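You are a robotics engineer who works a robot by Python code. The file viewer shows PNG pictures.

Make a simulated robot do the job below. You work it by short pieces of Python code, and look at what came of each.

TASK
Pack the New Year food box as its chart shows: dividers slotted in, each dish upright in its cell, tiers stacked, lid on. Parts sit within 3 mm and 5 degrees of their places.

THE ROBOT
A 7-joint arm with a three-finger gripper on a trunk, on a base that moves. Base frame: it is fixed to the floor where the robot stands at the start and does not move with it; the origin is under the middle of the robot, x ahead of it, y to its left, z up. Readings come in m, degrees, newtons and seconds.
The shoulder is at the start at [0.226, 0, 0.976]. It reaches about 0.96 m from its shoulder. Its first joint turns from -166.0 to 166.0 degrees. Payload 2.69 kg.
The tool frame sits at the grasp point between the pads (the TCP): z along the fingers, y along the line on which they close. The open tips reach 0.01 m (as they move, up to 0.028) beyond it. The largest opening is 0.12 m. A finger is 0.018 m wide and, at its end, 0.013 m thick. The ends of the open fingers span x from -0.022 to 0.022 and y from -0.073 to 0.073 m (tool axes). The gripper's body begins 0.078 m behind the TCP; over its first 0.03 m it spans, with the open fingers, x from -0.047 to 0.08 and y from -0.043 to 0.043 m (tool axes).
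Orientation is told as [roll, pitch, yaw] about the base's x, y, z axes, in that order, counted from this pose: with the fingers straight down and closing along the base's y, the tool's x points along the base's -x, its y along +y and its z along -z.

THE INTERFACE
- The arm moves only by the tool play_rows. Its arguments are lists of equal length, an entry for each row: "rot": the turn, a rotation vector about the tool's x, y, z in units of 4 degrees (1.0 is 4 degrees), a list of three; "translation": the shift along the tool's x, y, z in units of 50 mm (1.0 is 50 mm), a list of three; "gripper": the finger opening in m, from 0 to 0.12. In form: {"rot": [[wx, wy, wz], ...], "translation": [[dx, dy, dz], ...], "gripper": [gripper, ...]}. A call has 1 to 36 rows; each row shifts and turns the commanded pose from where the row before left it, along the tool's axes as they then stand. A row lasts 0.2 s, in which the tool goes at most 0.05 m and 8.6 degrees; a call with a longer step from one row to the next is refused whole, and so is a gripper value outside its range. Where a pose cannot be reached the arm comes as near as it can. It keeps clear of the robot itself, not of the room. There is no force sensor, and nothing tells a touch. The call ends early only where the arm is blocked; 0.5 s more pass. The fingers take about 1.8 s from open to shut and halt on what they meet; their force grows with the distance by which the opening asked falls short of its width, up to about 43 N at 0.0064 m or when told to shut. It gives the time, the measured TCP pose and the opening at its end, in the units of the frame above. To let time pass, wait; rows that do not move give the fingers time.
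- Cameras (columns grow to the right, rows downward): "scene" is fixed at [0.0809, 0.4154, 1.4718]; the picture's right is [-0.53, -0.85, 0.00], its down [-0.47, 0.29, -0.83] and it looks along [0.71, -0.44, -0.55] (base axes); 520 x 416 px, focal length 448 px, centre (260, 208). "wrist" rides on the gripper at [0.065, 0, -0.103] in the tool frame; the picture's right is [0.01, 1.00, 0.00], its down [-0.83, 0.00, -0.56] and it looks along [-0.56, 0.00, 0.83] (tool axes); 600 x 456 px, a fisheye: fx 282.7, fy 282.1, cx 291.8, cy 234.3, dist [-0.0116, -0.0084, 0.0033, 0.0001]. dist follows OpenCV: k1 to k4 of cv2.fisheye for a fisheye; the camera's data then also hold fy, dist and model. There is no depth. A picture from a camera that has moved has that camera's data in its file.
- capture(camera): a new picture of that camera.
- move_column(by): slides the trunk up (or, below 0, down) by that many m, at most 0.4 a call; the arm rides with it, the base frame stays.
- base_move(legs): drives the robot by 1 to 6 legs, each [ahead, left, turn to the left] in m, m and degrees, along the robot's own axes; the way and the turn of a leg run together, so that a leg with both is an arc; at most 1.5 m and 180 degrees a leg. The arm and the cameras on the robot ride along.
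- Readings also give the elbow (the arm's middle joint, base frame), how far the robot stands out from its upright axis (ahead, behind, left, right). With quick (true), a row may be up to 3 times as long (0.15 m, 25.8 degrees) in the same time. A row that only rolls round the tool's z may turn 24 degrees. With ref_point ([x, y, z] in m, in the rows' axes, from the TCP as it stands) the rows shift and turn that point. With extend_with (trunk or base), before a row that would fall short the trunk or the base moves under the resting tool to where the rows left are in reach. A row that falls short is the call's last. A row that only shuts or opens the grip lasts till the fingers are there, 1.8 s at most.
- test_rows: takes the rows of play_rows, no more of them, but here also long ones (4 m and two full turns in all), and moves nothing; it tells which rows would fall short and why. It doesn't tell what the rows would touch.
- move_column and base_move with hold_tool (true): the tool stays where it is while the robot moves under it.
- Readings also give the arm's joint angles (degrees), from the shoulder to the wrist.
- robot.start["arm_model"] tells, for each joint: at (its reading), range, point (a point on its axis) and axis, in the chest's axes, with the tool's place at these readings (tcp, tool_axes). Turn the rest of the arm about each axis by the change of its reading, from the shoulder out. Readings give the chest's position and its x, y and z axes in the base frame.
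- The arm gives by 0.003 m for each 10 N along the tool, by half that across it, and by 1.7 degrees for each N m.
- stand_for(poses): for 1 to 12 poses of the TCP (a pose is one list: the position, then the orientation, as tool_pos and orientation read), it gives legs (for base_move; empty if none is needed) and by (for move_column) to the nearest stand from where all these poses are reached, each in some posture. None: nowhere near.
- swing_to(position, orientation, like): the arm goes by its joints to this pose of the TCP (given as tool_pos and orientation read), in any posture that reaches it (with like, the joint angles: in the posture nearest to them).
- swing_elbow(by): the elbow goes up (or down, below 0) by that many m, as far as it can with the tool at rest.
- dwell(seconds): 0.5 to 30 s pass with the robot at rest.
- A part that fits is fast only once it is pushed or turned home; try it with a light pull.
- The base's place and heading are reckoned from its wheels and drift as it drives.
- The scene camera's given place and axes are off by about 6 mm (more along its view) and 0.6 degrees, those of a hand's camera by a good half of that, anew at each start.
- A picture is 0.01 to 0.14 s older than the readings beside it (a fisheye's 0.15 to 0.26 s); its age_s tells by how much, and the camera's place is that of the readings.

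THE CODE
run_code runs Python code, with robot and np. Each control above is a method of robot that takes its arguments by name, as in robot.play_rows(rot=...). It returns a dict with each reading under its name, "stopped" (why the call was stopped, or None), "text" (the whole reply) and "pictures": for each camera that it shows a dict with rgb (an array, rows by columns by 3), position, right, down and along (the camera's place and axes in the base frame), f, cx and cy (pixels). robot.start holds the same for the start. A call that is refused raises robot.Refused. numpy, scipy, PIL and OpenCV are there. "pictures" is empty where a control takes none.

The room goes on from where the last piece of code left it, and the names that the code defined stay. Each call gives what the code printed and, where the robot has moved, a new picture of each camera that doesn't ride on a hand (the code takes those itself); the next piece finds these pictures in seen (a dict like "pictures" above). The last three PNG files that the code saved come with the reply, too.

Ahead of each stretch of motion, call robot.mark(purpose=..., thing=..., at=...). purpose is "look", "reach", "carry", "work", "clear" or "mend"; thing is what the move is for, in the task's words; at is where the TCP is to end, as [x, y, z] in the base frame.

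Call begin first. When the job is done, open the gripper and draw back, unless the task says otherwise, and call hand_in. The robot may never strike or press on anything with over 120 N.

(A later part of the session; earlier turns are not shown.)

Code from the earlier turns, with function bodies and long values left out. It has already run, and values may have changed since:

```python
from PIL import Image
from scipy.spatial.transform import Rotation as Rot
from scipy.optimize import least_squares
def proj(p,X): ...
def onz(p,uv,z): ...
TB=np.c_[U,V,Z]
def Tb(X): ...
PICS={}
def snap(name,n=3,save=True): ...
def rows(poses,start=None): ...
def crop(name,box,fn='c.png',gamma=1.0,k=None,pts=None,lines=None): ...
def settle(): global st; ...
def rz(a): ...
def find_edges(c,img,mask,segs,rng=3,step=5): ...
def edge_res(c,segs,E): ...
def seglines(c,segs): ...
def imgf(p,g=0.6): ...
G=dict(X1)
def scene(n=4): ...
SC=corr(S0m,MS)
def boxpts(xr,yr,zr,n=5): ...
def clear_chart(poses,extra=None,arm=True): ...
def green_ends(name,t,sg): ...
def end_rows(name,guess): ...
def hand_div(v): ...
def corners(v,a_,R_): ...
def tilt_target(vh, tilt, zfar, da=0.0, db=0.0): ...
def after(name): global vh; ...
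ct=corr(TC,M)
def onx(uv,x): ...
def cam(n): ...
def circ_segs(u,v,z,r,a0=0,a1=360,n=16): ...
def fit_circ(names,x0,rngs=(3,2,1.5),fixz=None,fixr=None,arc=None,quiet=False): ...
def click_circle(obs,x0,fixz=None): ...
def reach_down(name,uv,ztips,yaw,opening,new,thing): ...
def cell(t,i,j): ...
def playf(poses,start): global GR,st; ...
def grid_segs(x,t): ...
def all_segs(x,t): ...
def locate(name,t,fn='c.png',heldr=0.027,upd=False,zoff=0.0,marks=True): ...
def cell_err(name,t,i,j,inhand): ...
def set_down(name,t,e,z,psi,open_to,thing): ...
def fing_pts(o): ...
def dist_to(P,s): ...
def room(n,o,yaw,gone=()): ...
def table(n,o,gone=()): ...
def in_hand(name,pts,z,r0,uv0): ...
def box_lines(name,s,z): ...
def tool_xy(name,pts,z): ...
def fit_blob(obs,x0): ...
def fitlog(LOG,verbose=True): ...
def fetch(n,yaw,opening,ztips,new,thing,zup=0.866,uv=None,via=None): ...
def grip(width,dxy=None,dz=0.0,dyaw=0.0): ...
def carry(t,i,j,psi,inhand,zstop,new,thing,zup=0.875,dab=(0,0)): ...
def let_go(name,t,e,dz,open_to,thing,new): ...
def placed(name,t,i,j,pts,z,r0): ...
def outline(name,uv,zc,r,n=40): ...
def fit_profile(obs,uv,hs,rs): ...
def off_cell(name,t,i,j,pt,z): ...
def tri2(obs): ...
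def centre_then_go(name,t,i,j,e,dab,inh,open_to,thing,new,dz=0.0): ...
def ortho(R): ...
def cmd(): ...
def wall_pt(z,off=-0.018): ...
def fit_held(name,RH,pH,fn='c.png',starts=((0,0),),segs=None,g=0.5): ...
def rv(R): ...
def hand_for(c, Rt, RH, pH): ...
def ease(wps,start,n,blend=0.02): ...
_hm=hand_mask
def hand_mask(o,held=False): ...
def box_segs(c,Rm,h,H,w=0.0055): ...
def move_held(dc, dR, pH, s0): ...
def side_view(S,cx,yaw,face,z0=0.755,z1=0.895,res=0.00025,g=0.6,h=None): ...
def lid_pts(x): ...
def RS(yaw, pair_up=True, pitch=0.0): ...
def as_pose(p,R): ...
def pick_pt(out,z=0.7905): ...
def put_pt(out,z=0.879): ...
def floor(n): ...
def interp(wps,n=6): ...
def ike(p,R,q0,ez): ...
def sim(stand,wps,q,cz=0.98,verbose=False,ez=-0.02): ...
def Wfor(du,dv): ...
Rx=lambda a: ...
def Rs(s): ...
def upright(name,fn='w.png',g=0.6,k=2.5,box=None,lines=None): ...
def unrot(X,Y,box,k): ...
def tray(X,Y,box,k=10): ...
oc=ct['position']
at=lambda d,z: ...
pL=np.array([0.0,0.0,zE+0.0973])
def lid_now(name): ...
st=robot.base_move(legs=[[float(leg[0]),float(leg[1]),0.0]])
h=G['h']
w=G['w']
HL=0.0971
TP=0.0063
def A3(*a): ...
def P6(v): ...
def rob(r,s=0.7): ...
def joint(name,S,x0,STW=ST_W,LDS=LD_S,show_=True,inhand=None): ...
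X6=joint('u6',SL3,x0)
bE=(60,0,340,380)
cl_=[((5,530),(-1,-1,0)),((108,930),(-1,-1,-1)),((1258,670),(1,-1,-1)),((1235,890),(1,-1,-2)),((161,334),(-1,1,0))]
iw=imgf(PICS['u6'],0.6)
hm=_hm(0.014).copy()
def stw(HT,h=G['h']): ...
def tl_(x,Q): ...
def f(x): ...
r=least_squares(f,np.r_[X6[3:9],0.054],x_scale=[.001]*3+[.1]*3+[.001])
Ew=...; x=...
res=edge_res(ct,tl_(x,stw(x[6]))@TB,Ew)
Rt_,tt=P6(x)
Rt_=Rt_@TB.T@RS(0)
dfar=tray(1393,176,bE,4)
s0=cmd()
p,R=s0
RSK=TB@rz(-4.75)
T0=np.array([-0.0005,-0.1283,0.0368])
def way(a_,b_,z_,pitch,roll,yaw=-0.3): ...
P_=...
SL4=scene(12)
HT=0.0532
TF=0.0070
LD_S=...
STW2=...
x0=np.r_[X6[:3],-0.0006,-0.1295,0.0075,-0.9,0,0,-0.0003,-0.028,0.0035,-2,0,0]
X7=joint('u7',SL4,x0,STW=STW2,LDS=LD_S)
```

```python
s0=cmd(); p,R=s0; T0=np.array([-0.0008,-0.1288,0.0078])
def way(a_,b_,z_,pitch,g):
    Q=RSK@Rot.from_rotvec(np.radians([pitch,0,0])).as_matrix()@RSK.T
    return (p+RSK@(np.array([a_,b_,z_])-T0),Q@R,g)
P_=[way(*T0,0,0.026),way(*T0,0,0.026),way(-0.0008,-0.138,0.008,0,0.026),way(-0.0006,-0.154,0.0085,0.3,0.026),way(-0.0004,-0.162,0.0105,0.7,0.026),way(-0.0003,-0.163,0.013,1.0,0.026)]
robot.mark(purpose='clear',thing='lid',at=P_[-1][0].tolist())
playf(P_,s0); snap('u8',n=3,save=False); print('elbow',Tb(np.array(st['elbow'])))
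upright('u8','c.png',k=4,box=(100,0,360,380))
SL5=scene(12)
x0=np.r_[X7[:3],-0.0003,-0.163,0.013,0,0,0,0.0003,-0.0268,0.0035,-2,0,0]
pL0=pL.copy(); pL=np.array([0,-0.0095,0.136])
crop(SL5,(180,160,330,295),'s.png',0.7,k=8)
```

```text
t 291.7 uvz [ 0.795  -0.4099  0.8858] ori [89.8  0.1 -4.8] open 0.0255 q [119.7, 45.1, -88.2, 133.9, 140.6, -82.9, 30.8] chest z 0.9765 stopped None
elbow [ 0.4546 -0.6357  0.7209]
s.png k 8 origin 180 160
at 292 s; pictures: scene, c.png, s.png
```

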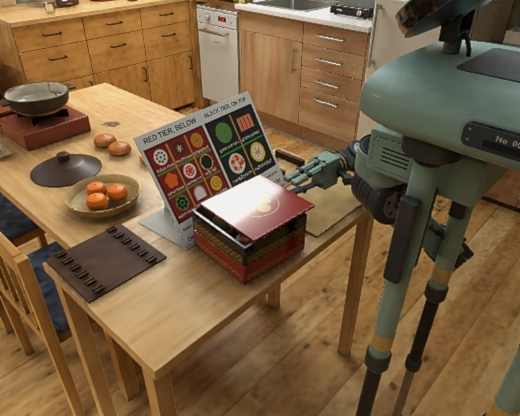

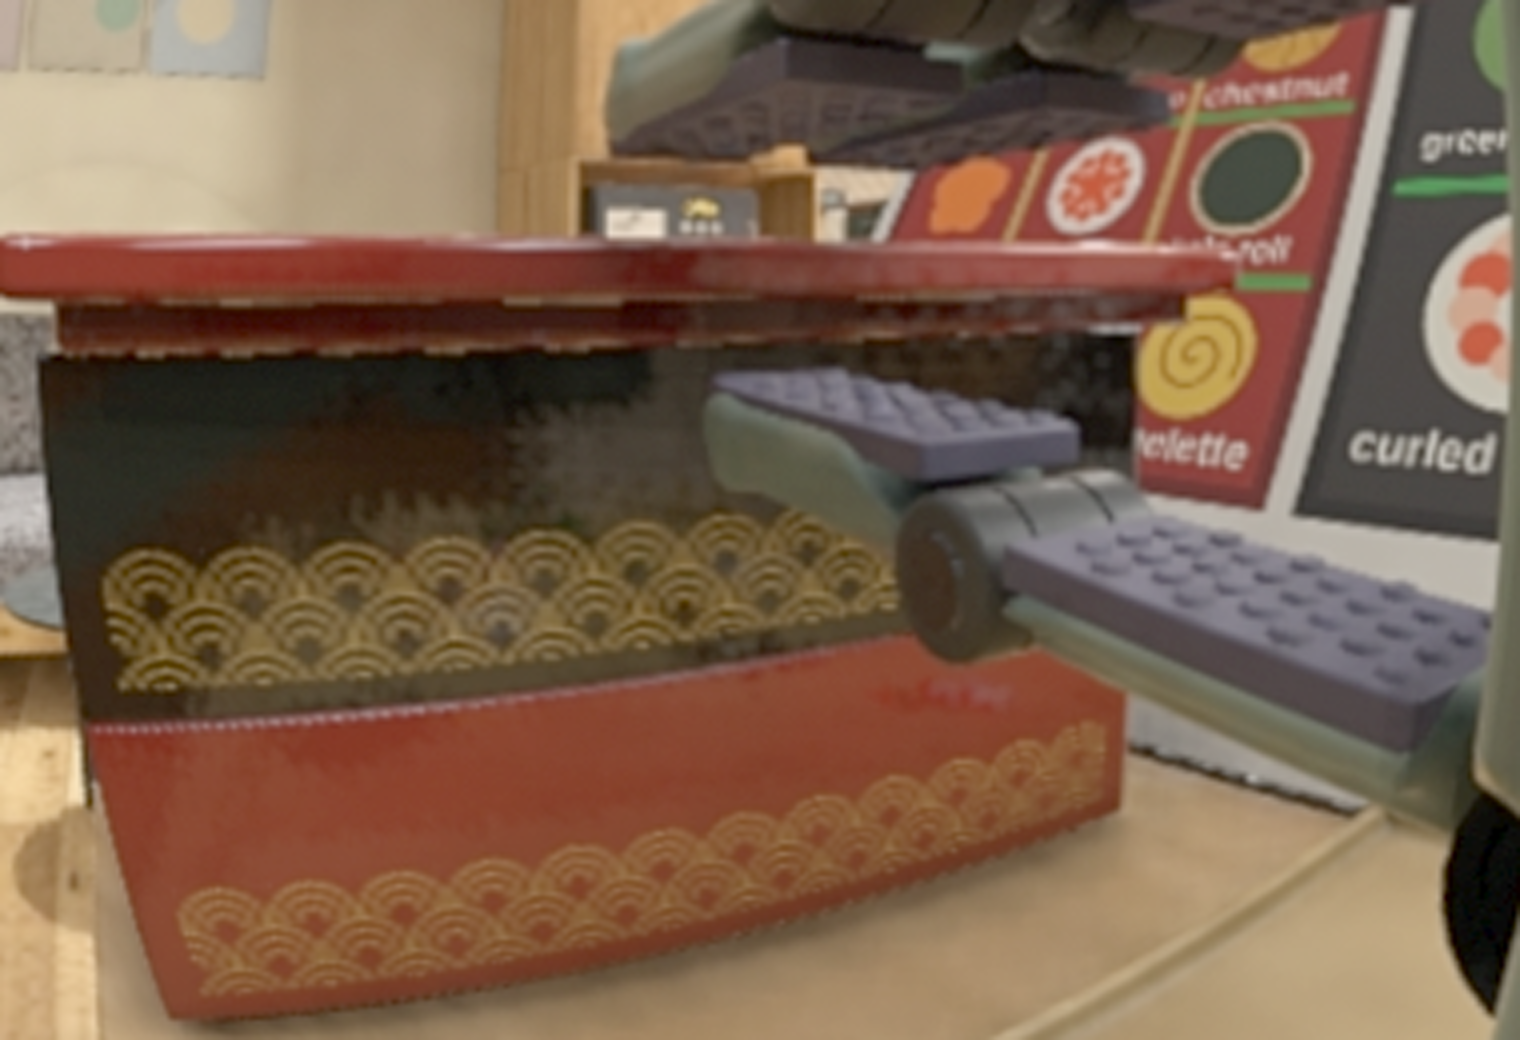

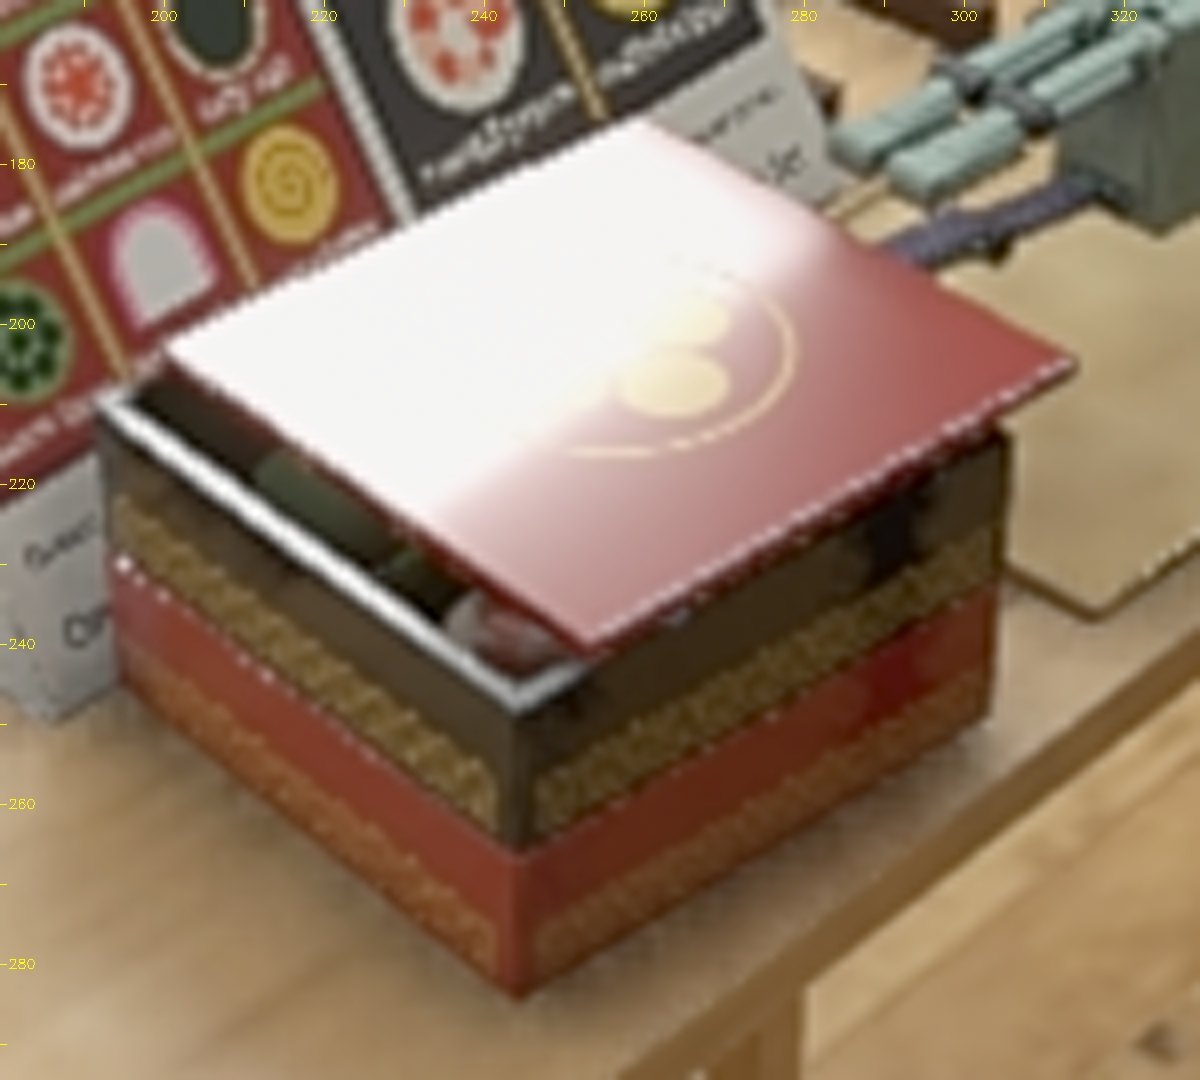

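```python
bF=(100,0,360,380)
d1,d2=tray(40,365,bF,4),tray(1137,350,bF,4); zt_=2*h/(d1[0]/d1[2]-d2[0]/d2[2]); print('tier face',(at(d1,zt_)*1e3).round(1),(at(d2,zt_)*1e3).round(1))
d3,d4=tray(57,325,bF,4),tray(1186,308,bF,4); zp=2*0.0905/(d3[0]/d3[2]-d4[0]/d4[2]); print('plug',(at(d3,zp)*1e3).round(1),(at(d4,zp)*1e3).round(1))
zl=zp-0.0065; print('flange',(at(tray(1238,275,bF,4),zl)*1e3).round(1),(at(tray(700,240,bF,4),zl)*1e3).round(1),(at(tray(700,298,bF,4),zl)*1e3).round(1))
pL=np.array([0,-0.0075,0.136]); X8=joint('u8',SL5,x0,STW=np.array([[(-h,-h,-HT),(0.03,-h,-HT)],[(-0.08,-h,-2*HT),(h,-h,-2*HT)],[(-h,-h,-0.003),(-h,-h,-HT)],[(-h,-h,-HT),(-h,-h,-2*HT+0.01)],[(h,-h,-HT-0.015),(h,-h,-2*HT)],[(h,-h,-0.003),(h,-h,-0.03)]]),LDS=LD_S,show_=False)
```

```text
tier face [ 96.2 -13.1  66.2] [-98.1 -16.3  66.2]
plug [89.3 -6.8 46.5] [-91.7  -7.2  46.5]
flange [-98.9  -1.1  40. ] [ 5.3  3.6 40. ] [ 5.3 -3.9 40. ]
stack [ 0.8102 -0.2463 -4.6995] 
tool [-0.0012 -0.1625  0.0111  0.0366  0.0276 -0.2544] 
lid [ 0.     -0.0259  0.0047 -1.5934 -0.5656  0.5678] 
lid in hand [ -0.7  -6.4 136.7] rms 0.34 0.21
at 292 s; pictures: none, as the robot has not moved
```

```python
s0=cmd(); p,R=s0; pe=p+R@[-0.0005,0.003,0.0385]
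robot.mark(purpose='work',thing='lid',at=pe.tolist())
P_=[(p+R@[0,0.003,0.002],R,0.012),(p+R@[-0.0003,0.003,0.004],R,0.0),(p+R@[-0.0005,0.003,0.006],R,0.0)]+[(p+R@[-0.0005,0.003,z],R,0.0) for z in (0.011,0.017,0.023,0.029,0.033,0.036,0.0385)]
playf(P_,s0); settle(); snap('u9',n=3,save=False); print('elbow',Tb(np.array(st['elbow'])),'aim',Tb(pe))
upright('u9','c.png',k=4,box=(100,0,360,380))
SL6=scene(12); crop(SL6,(180,160,330,295),'s.png',0.7,k=8)
```

```text
t 294.2 uvz [ 0.7988 -0.3706  0.8892] ori [89.8  0.1 -4.8] open 0.0 q [118.0, 44.5, -91.1, 138.3, 136.9, -77.1, 32.7] chest z 0.9766 stopped None
t 294.7 uvz [ 0.7988 -0.3708  0.8892] ori [89.8  0.1 -4.8] open 0.0 q [118.0, 44.5, -91.1, 138.3, 136.9, -77.1, 32.7] chest z 0.9766 stopped None
elbow [ 0.4637 -0.6372  0.7199] aim [ 0.7996 -0.3707  0.8893]
s.png k 8 origin 180 160
at 295 s; pictures: scene, c.png, s.png
```

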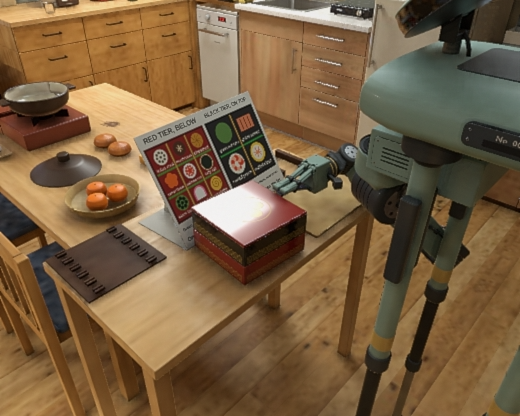

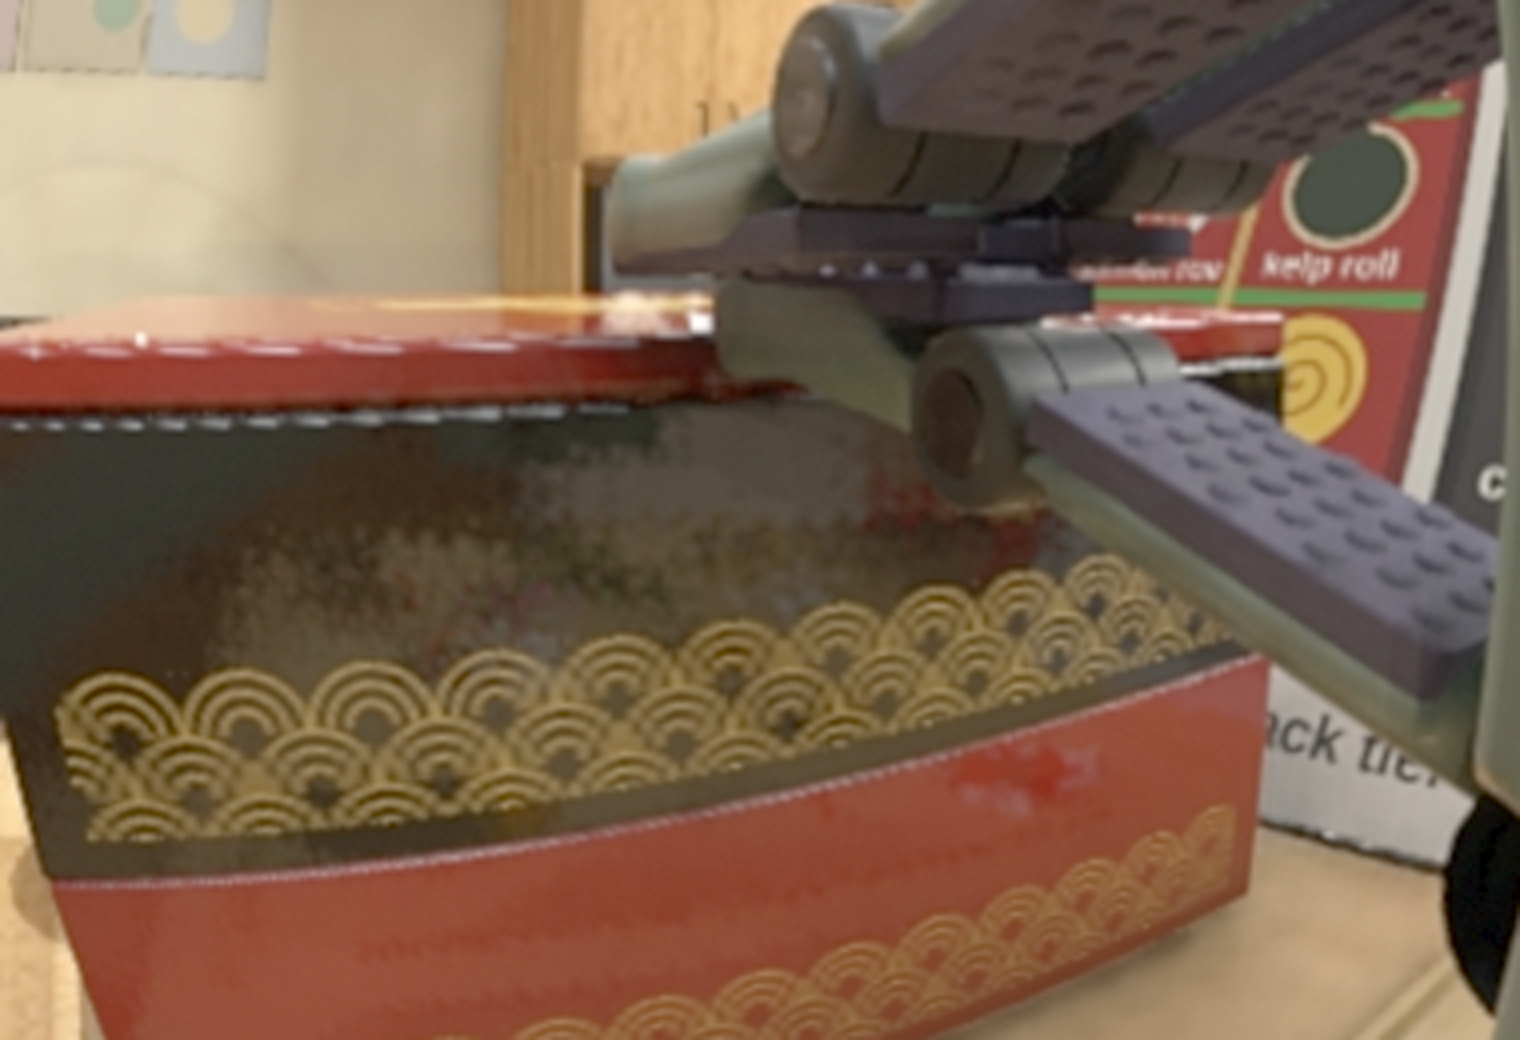

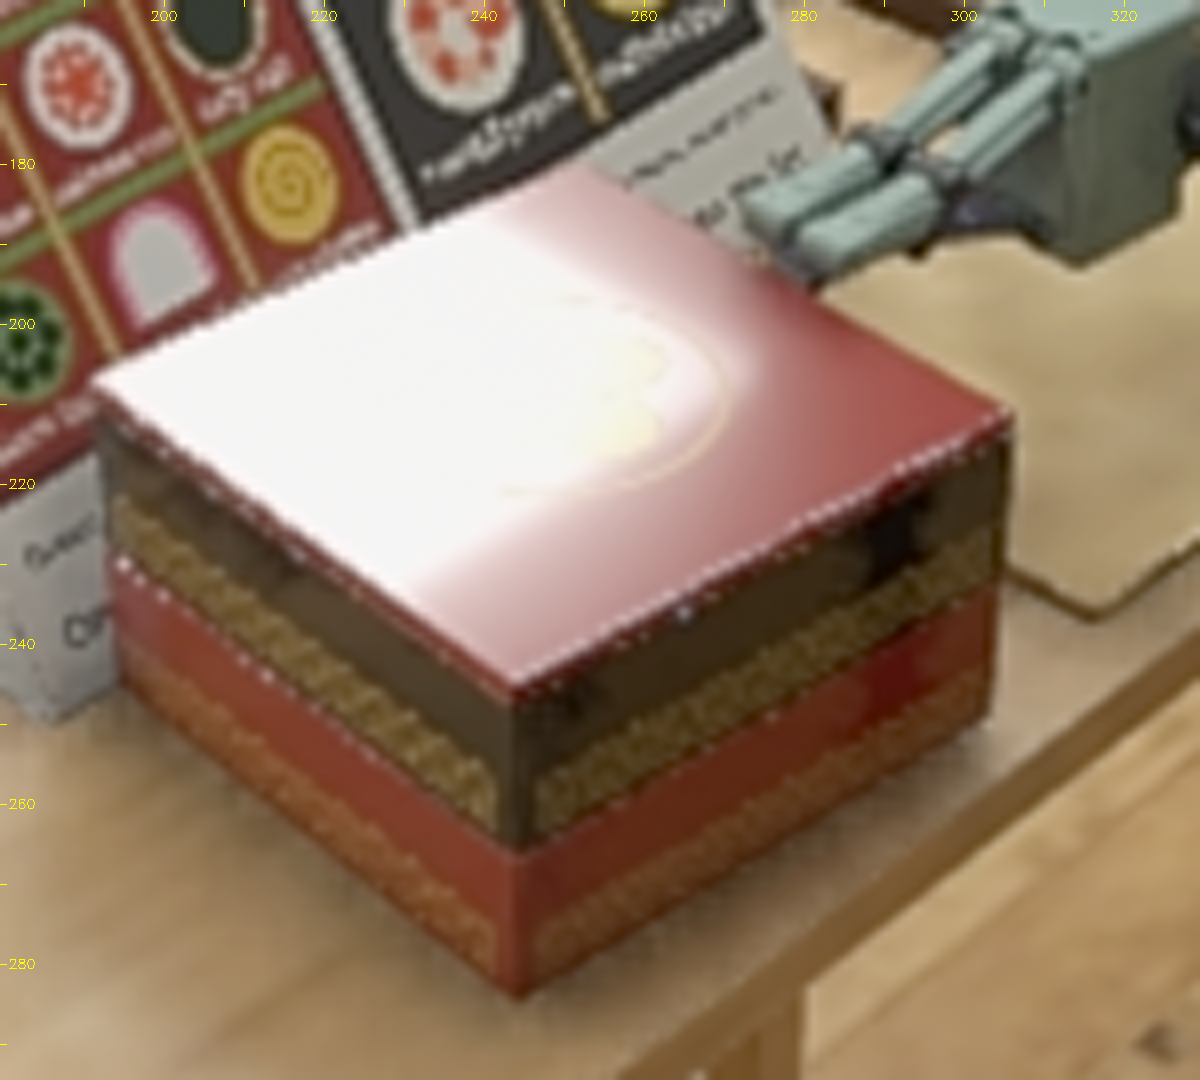

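```python
s0=cmd(); p,R=s0; pe=p+R@[0,0.045,-0.125]
robot.mark(purpose='clear',thing='lid',at=pe.tolist())
P_=[(p+R@[0,y_,-z_],R,g_) for y_,z_,g_ in ((0.001,0.008,0.0),(0.006,0.028,0.015),(0.016,0.056,0.035),(0.029,0.086,0.055),(0.040,0.112,0.07),(0.045,0.125,0.08))]
assert 'every row' in robot.test_rows(**rows(P_,s0))['text']
playf(P_,s0); settle(); snap('z1',n=4,save=False); print('elbow',Tb(np.array(st['elbow'])))
upright('z1','c.png',k=6,box=(120,0,320,230))
SZ=scene(12)
A_=[side_view(SZ,X8[:2],X8[2],f_) for f_ in ('left','near')]
Image.fromarray(np.hstack([x[0] for x in A_])).save('w.png')
st0=robot.start['pictures']['scene']['rgb']
Image.fromarray(np.hstack([st0[60:380,0:400],SZ['rgb'][60:380,0:400]])).resize((1760,704),Image.BICUBIC).save('s.png')
```

```text
t 296.2 uvz [ 0.7872 -0.4949  0.9353] ori [89.3  0.  -4.9] open 0.08 q [115.3, 52.4, -74.1, 124.0, 152.5, -90.0, 31.5] chest z 0.9755 stopped None
t 296.7 uvz [ 0.7875 -0.4945  0.9351] ori [89.3  0.  -4.9] open 0.08 q [115.3, 52.3, -74.1, 124.1, 152.5, -90.0, 31.5] chest z 0.9755 stopped None
elbow [ 0.454  -0.6734  0.7622]
at 297 s; pictures: scene, c.png, w.png, s.png
```

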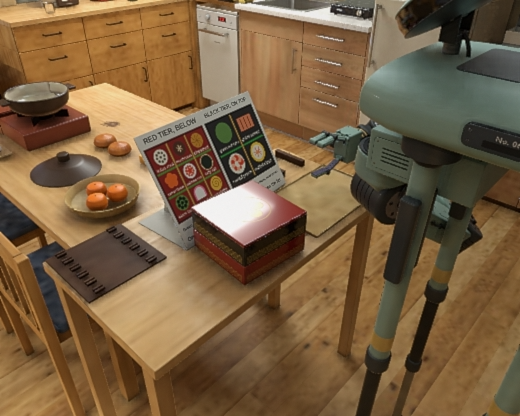

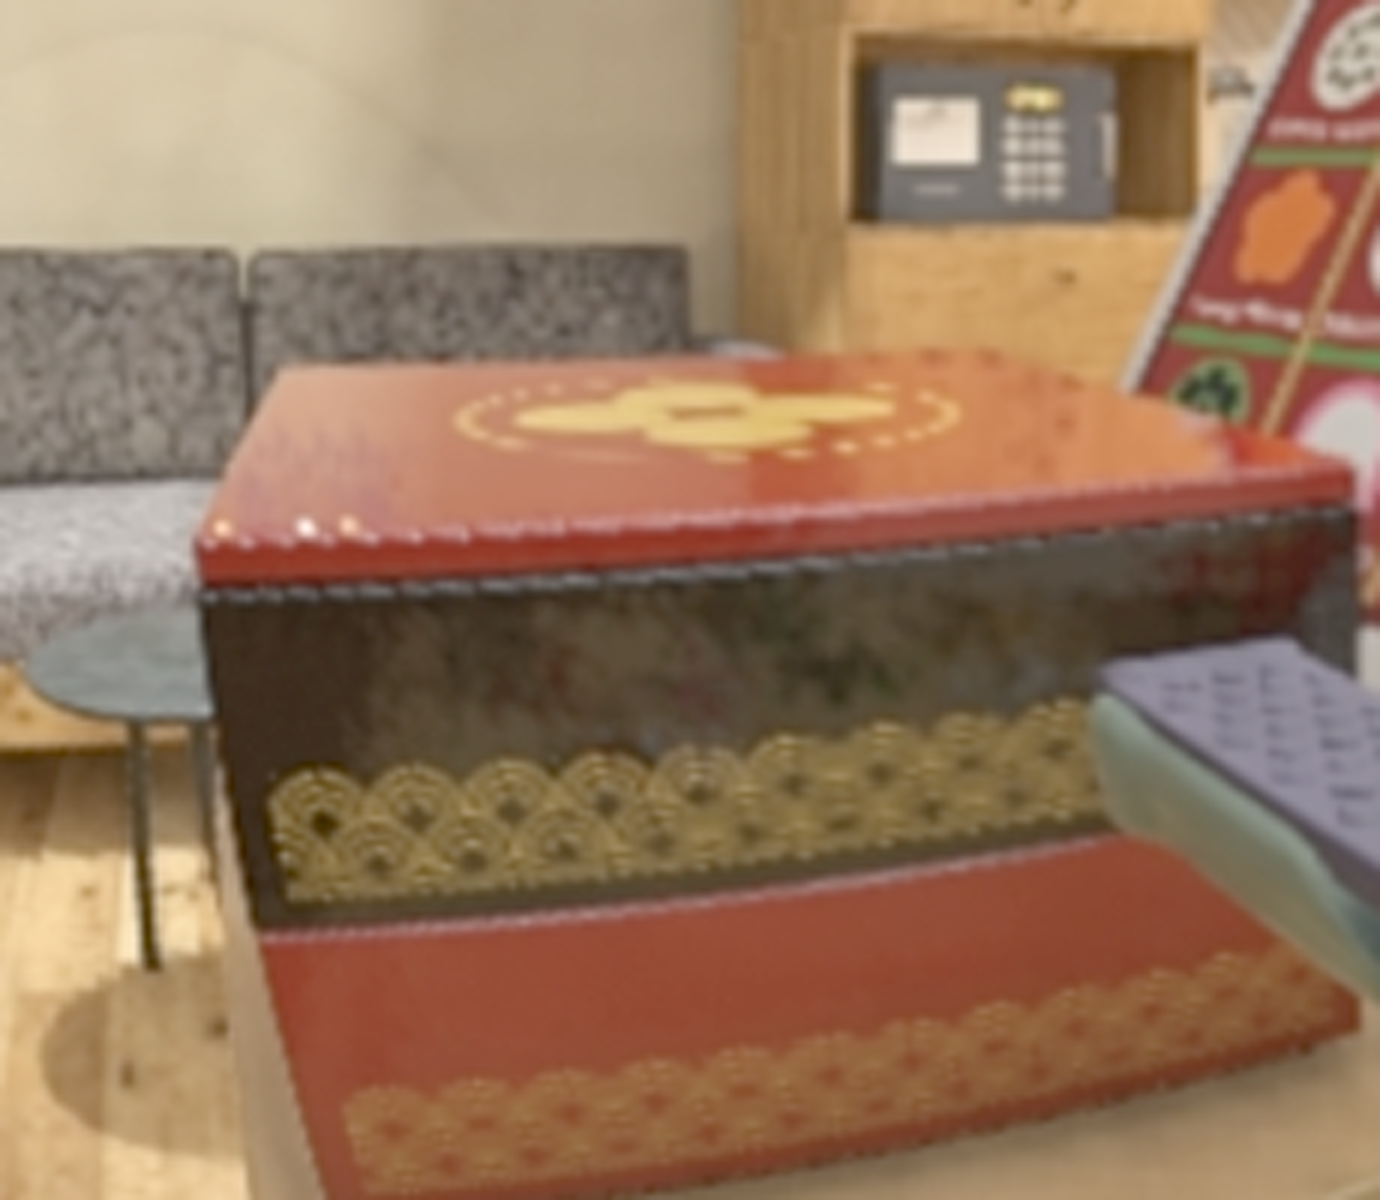

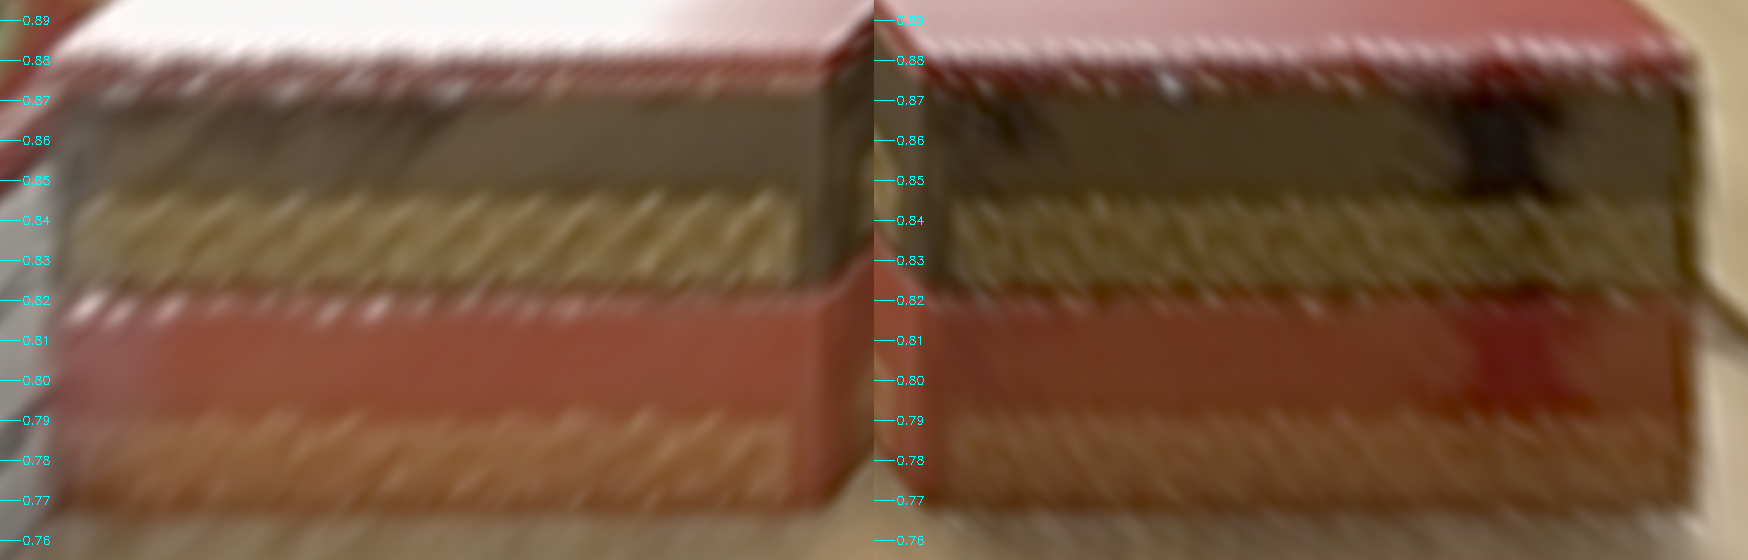

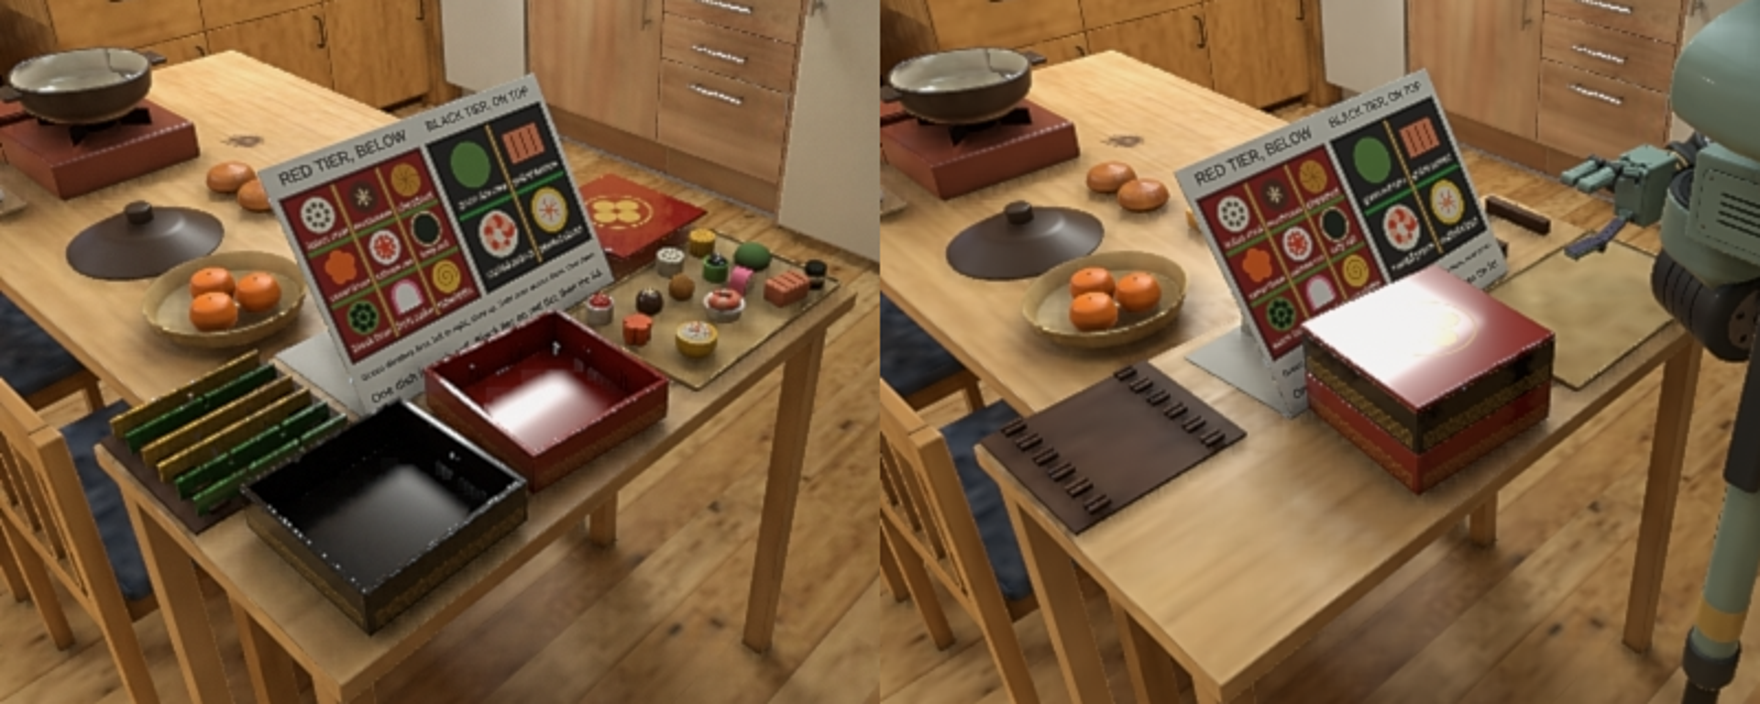

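```python
S0=dict(SZ,rgb=st0)
ims=[]
for S in (S0,SZ):
    crop(S,(105,80,305,260),'c.png',0.8,k=5); ims.append(np.array(Image.open('c.png')))
Image.fromarray(np.hstack(ims)).save('s.png')
def pt(x,y,z): return Tb(onz(SC,[(x/2.2-0.27,y/2.2+60-0.27)],z))[0]
a0=np.array([pt(362,413,0.764),pt(613,285,0.764),pt(257,172,1.022),pt(530,73,1.022),pt(272,356,0.763)])
a1=np.array([pt(413,415,0.764),pt(626,272,0.764),pt(296,173,1.022),pt(544,68,1.022),pt(305,355,0.763)])
print(a0.round(3)); print(a1.round(3)); print((a1-a0).round(3),np.linalg.norm(a1-a0,axis=1).round(3),'middle',np.linalg.norm((a1-a0)[:4].mean(0)).round(3))
import os; os.remove('c.png')
```

```text
c.png k 5 origin 105 80
c.png k 5 origin 105 80
[[ 0.963 -0.101  0.764]
 [ 0.942 -0.509  0.764]
 [ 1.096 -0.097  1.022]
 [ 1.106 -0.517  1.022]
 [ 1.135 -0.092  0.763]]
[[ 0.919 -0.138  0.764]
 [ 0.952 -0.549  0.764]
 [ 1.064 -0.124  1.022]
 [ 1.106 -0.544  1.022]
 [ 1.108 -0.122  0.763]]
[[-0.045 -0.038  0.   ]
 [ 0.01  -0.039  0.   ]
 [-0.032 -0.027  0.   ]
 [ 0.    -0.027  0.   ]
 [-0.027 -0.029  0.   ]] [0.059 0.04  0.042 0.027 0.04 ] middle 0.037
at 297 s; pictures: s.png
```

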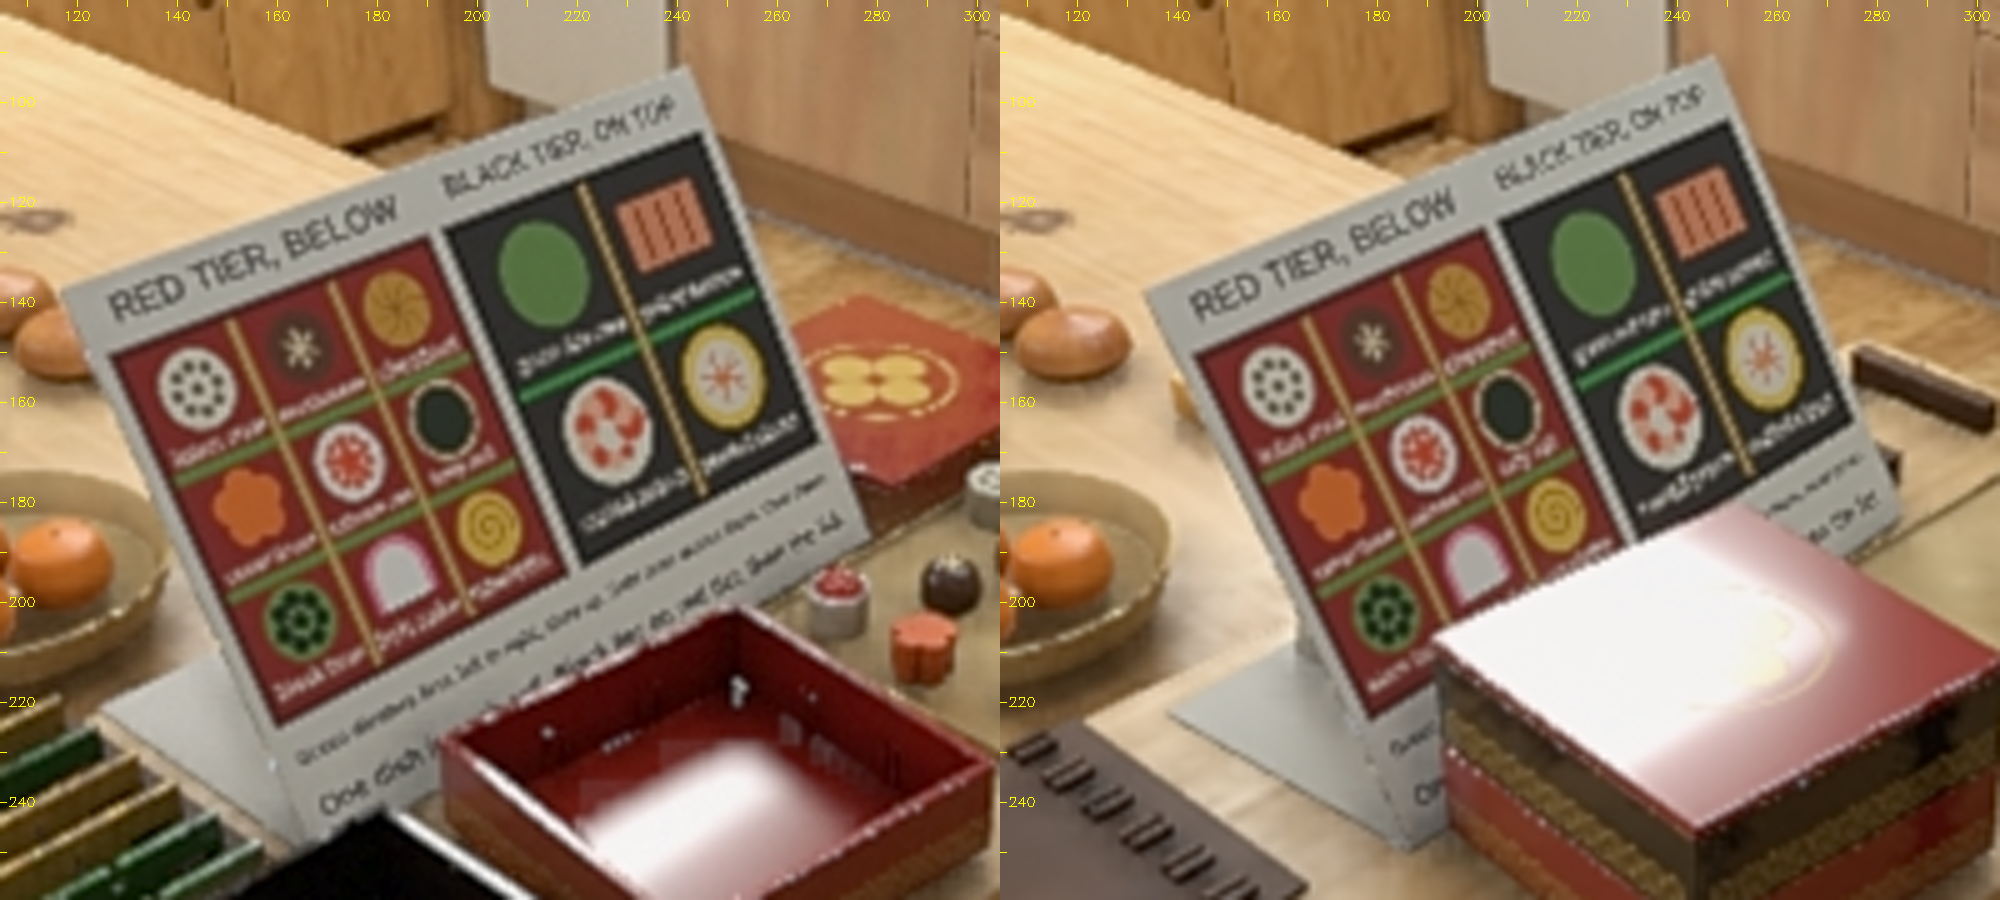

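Request:
hand_in()

```text
Handed in.
```

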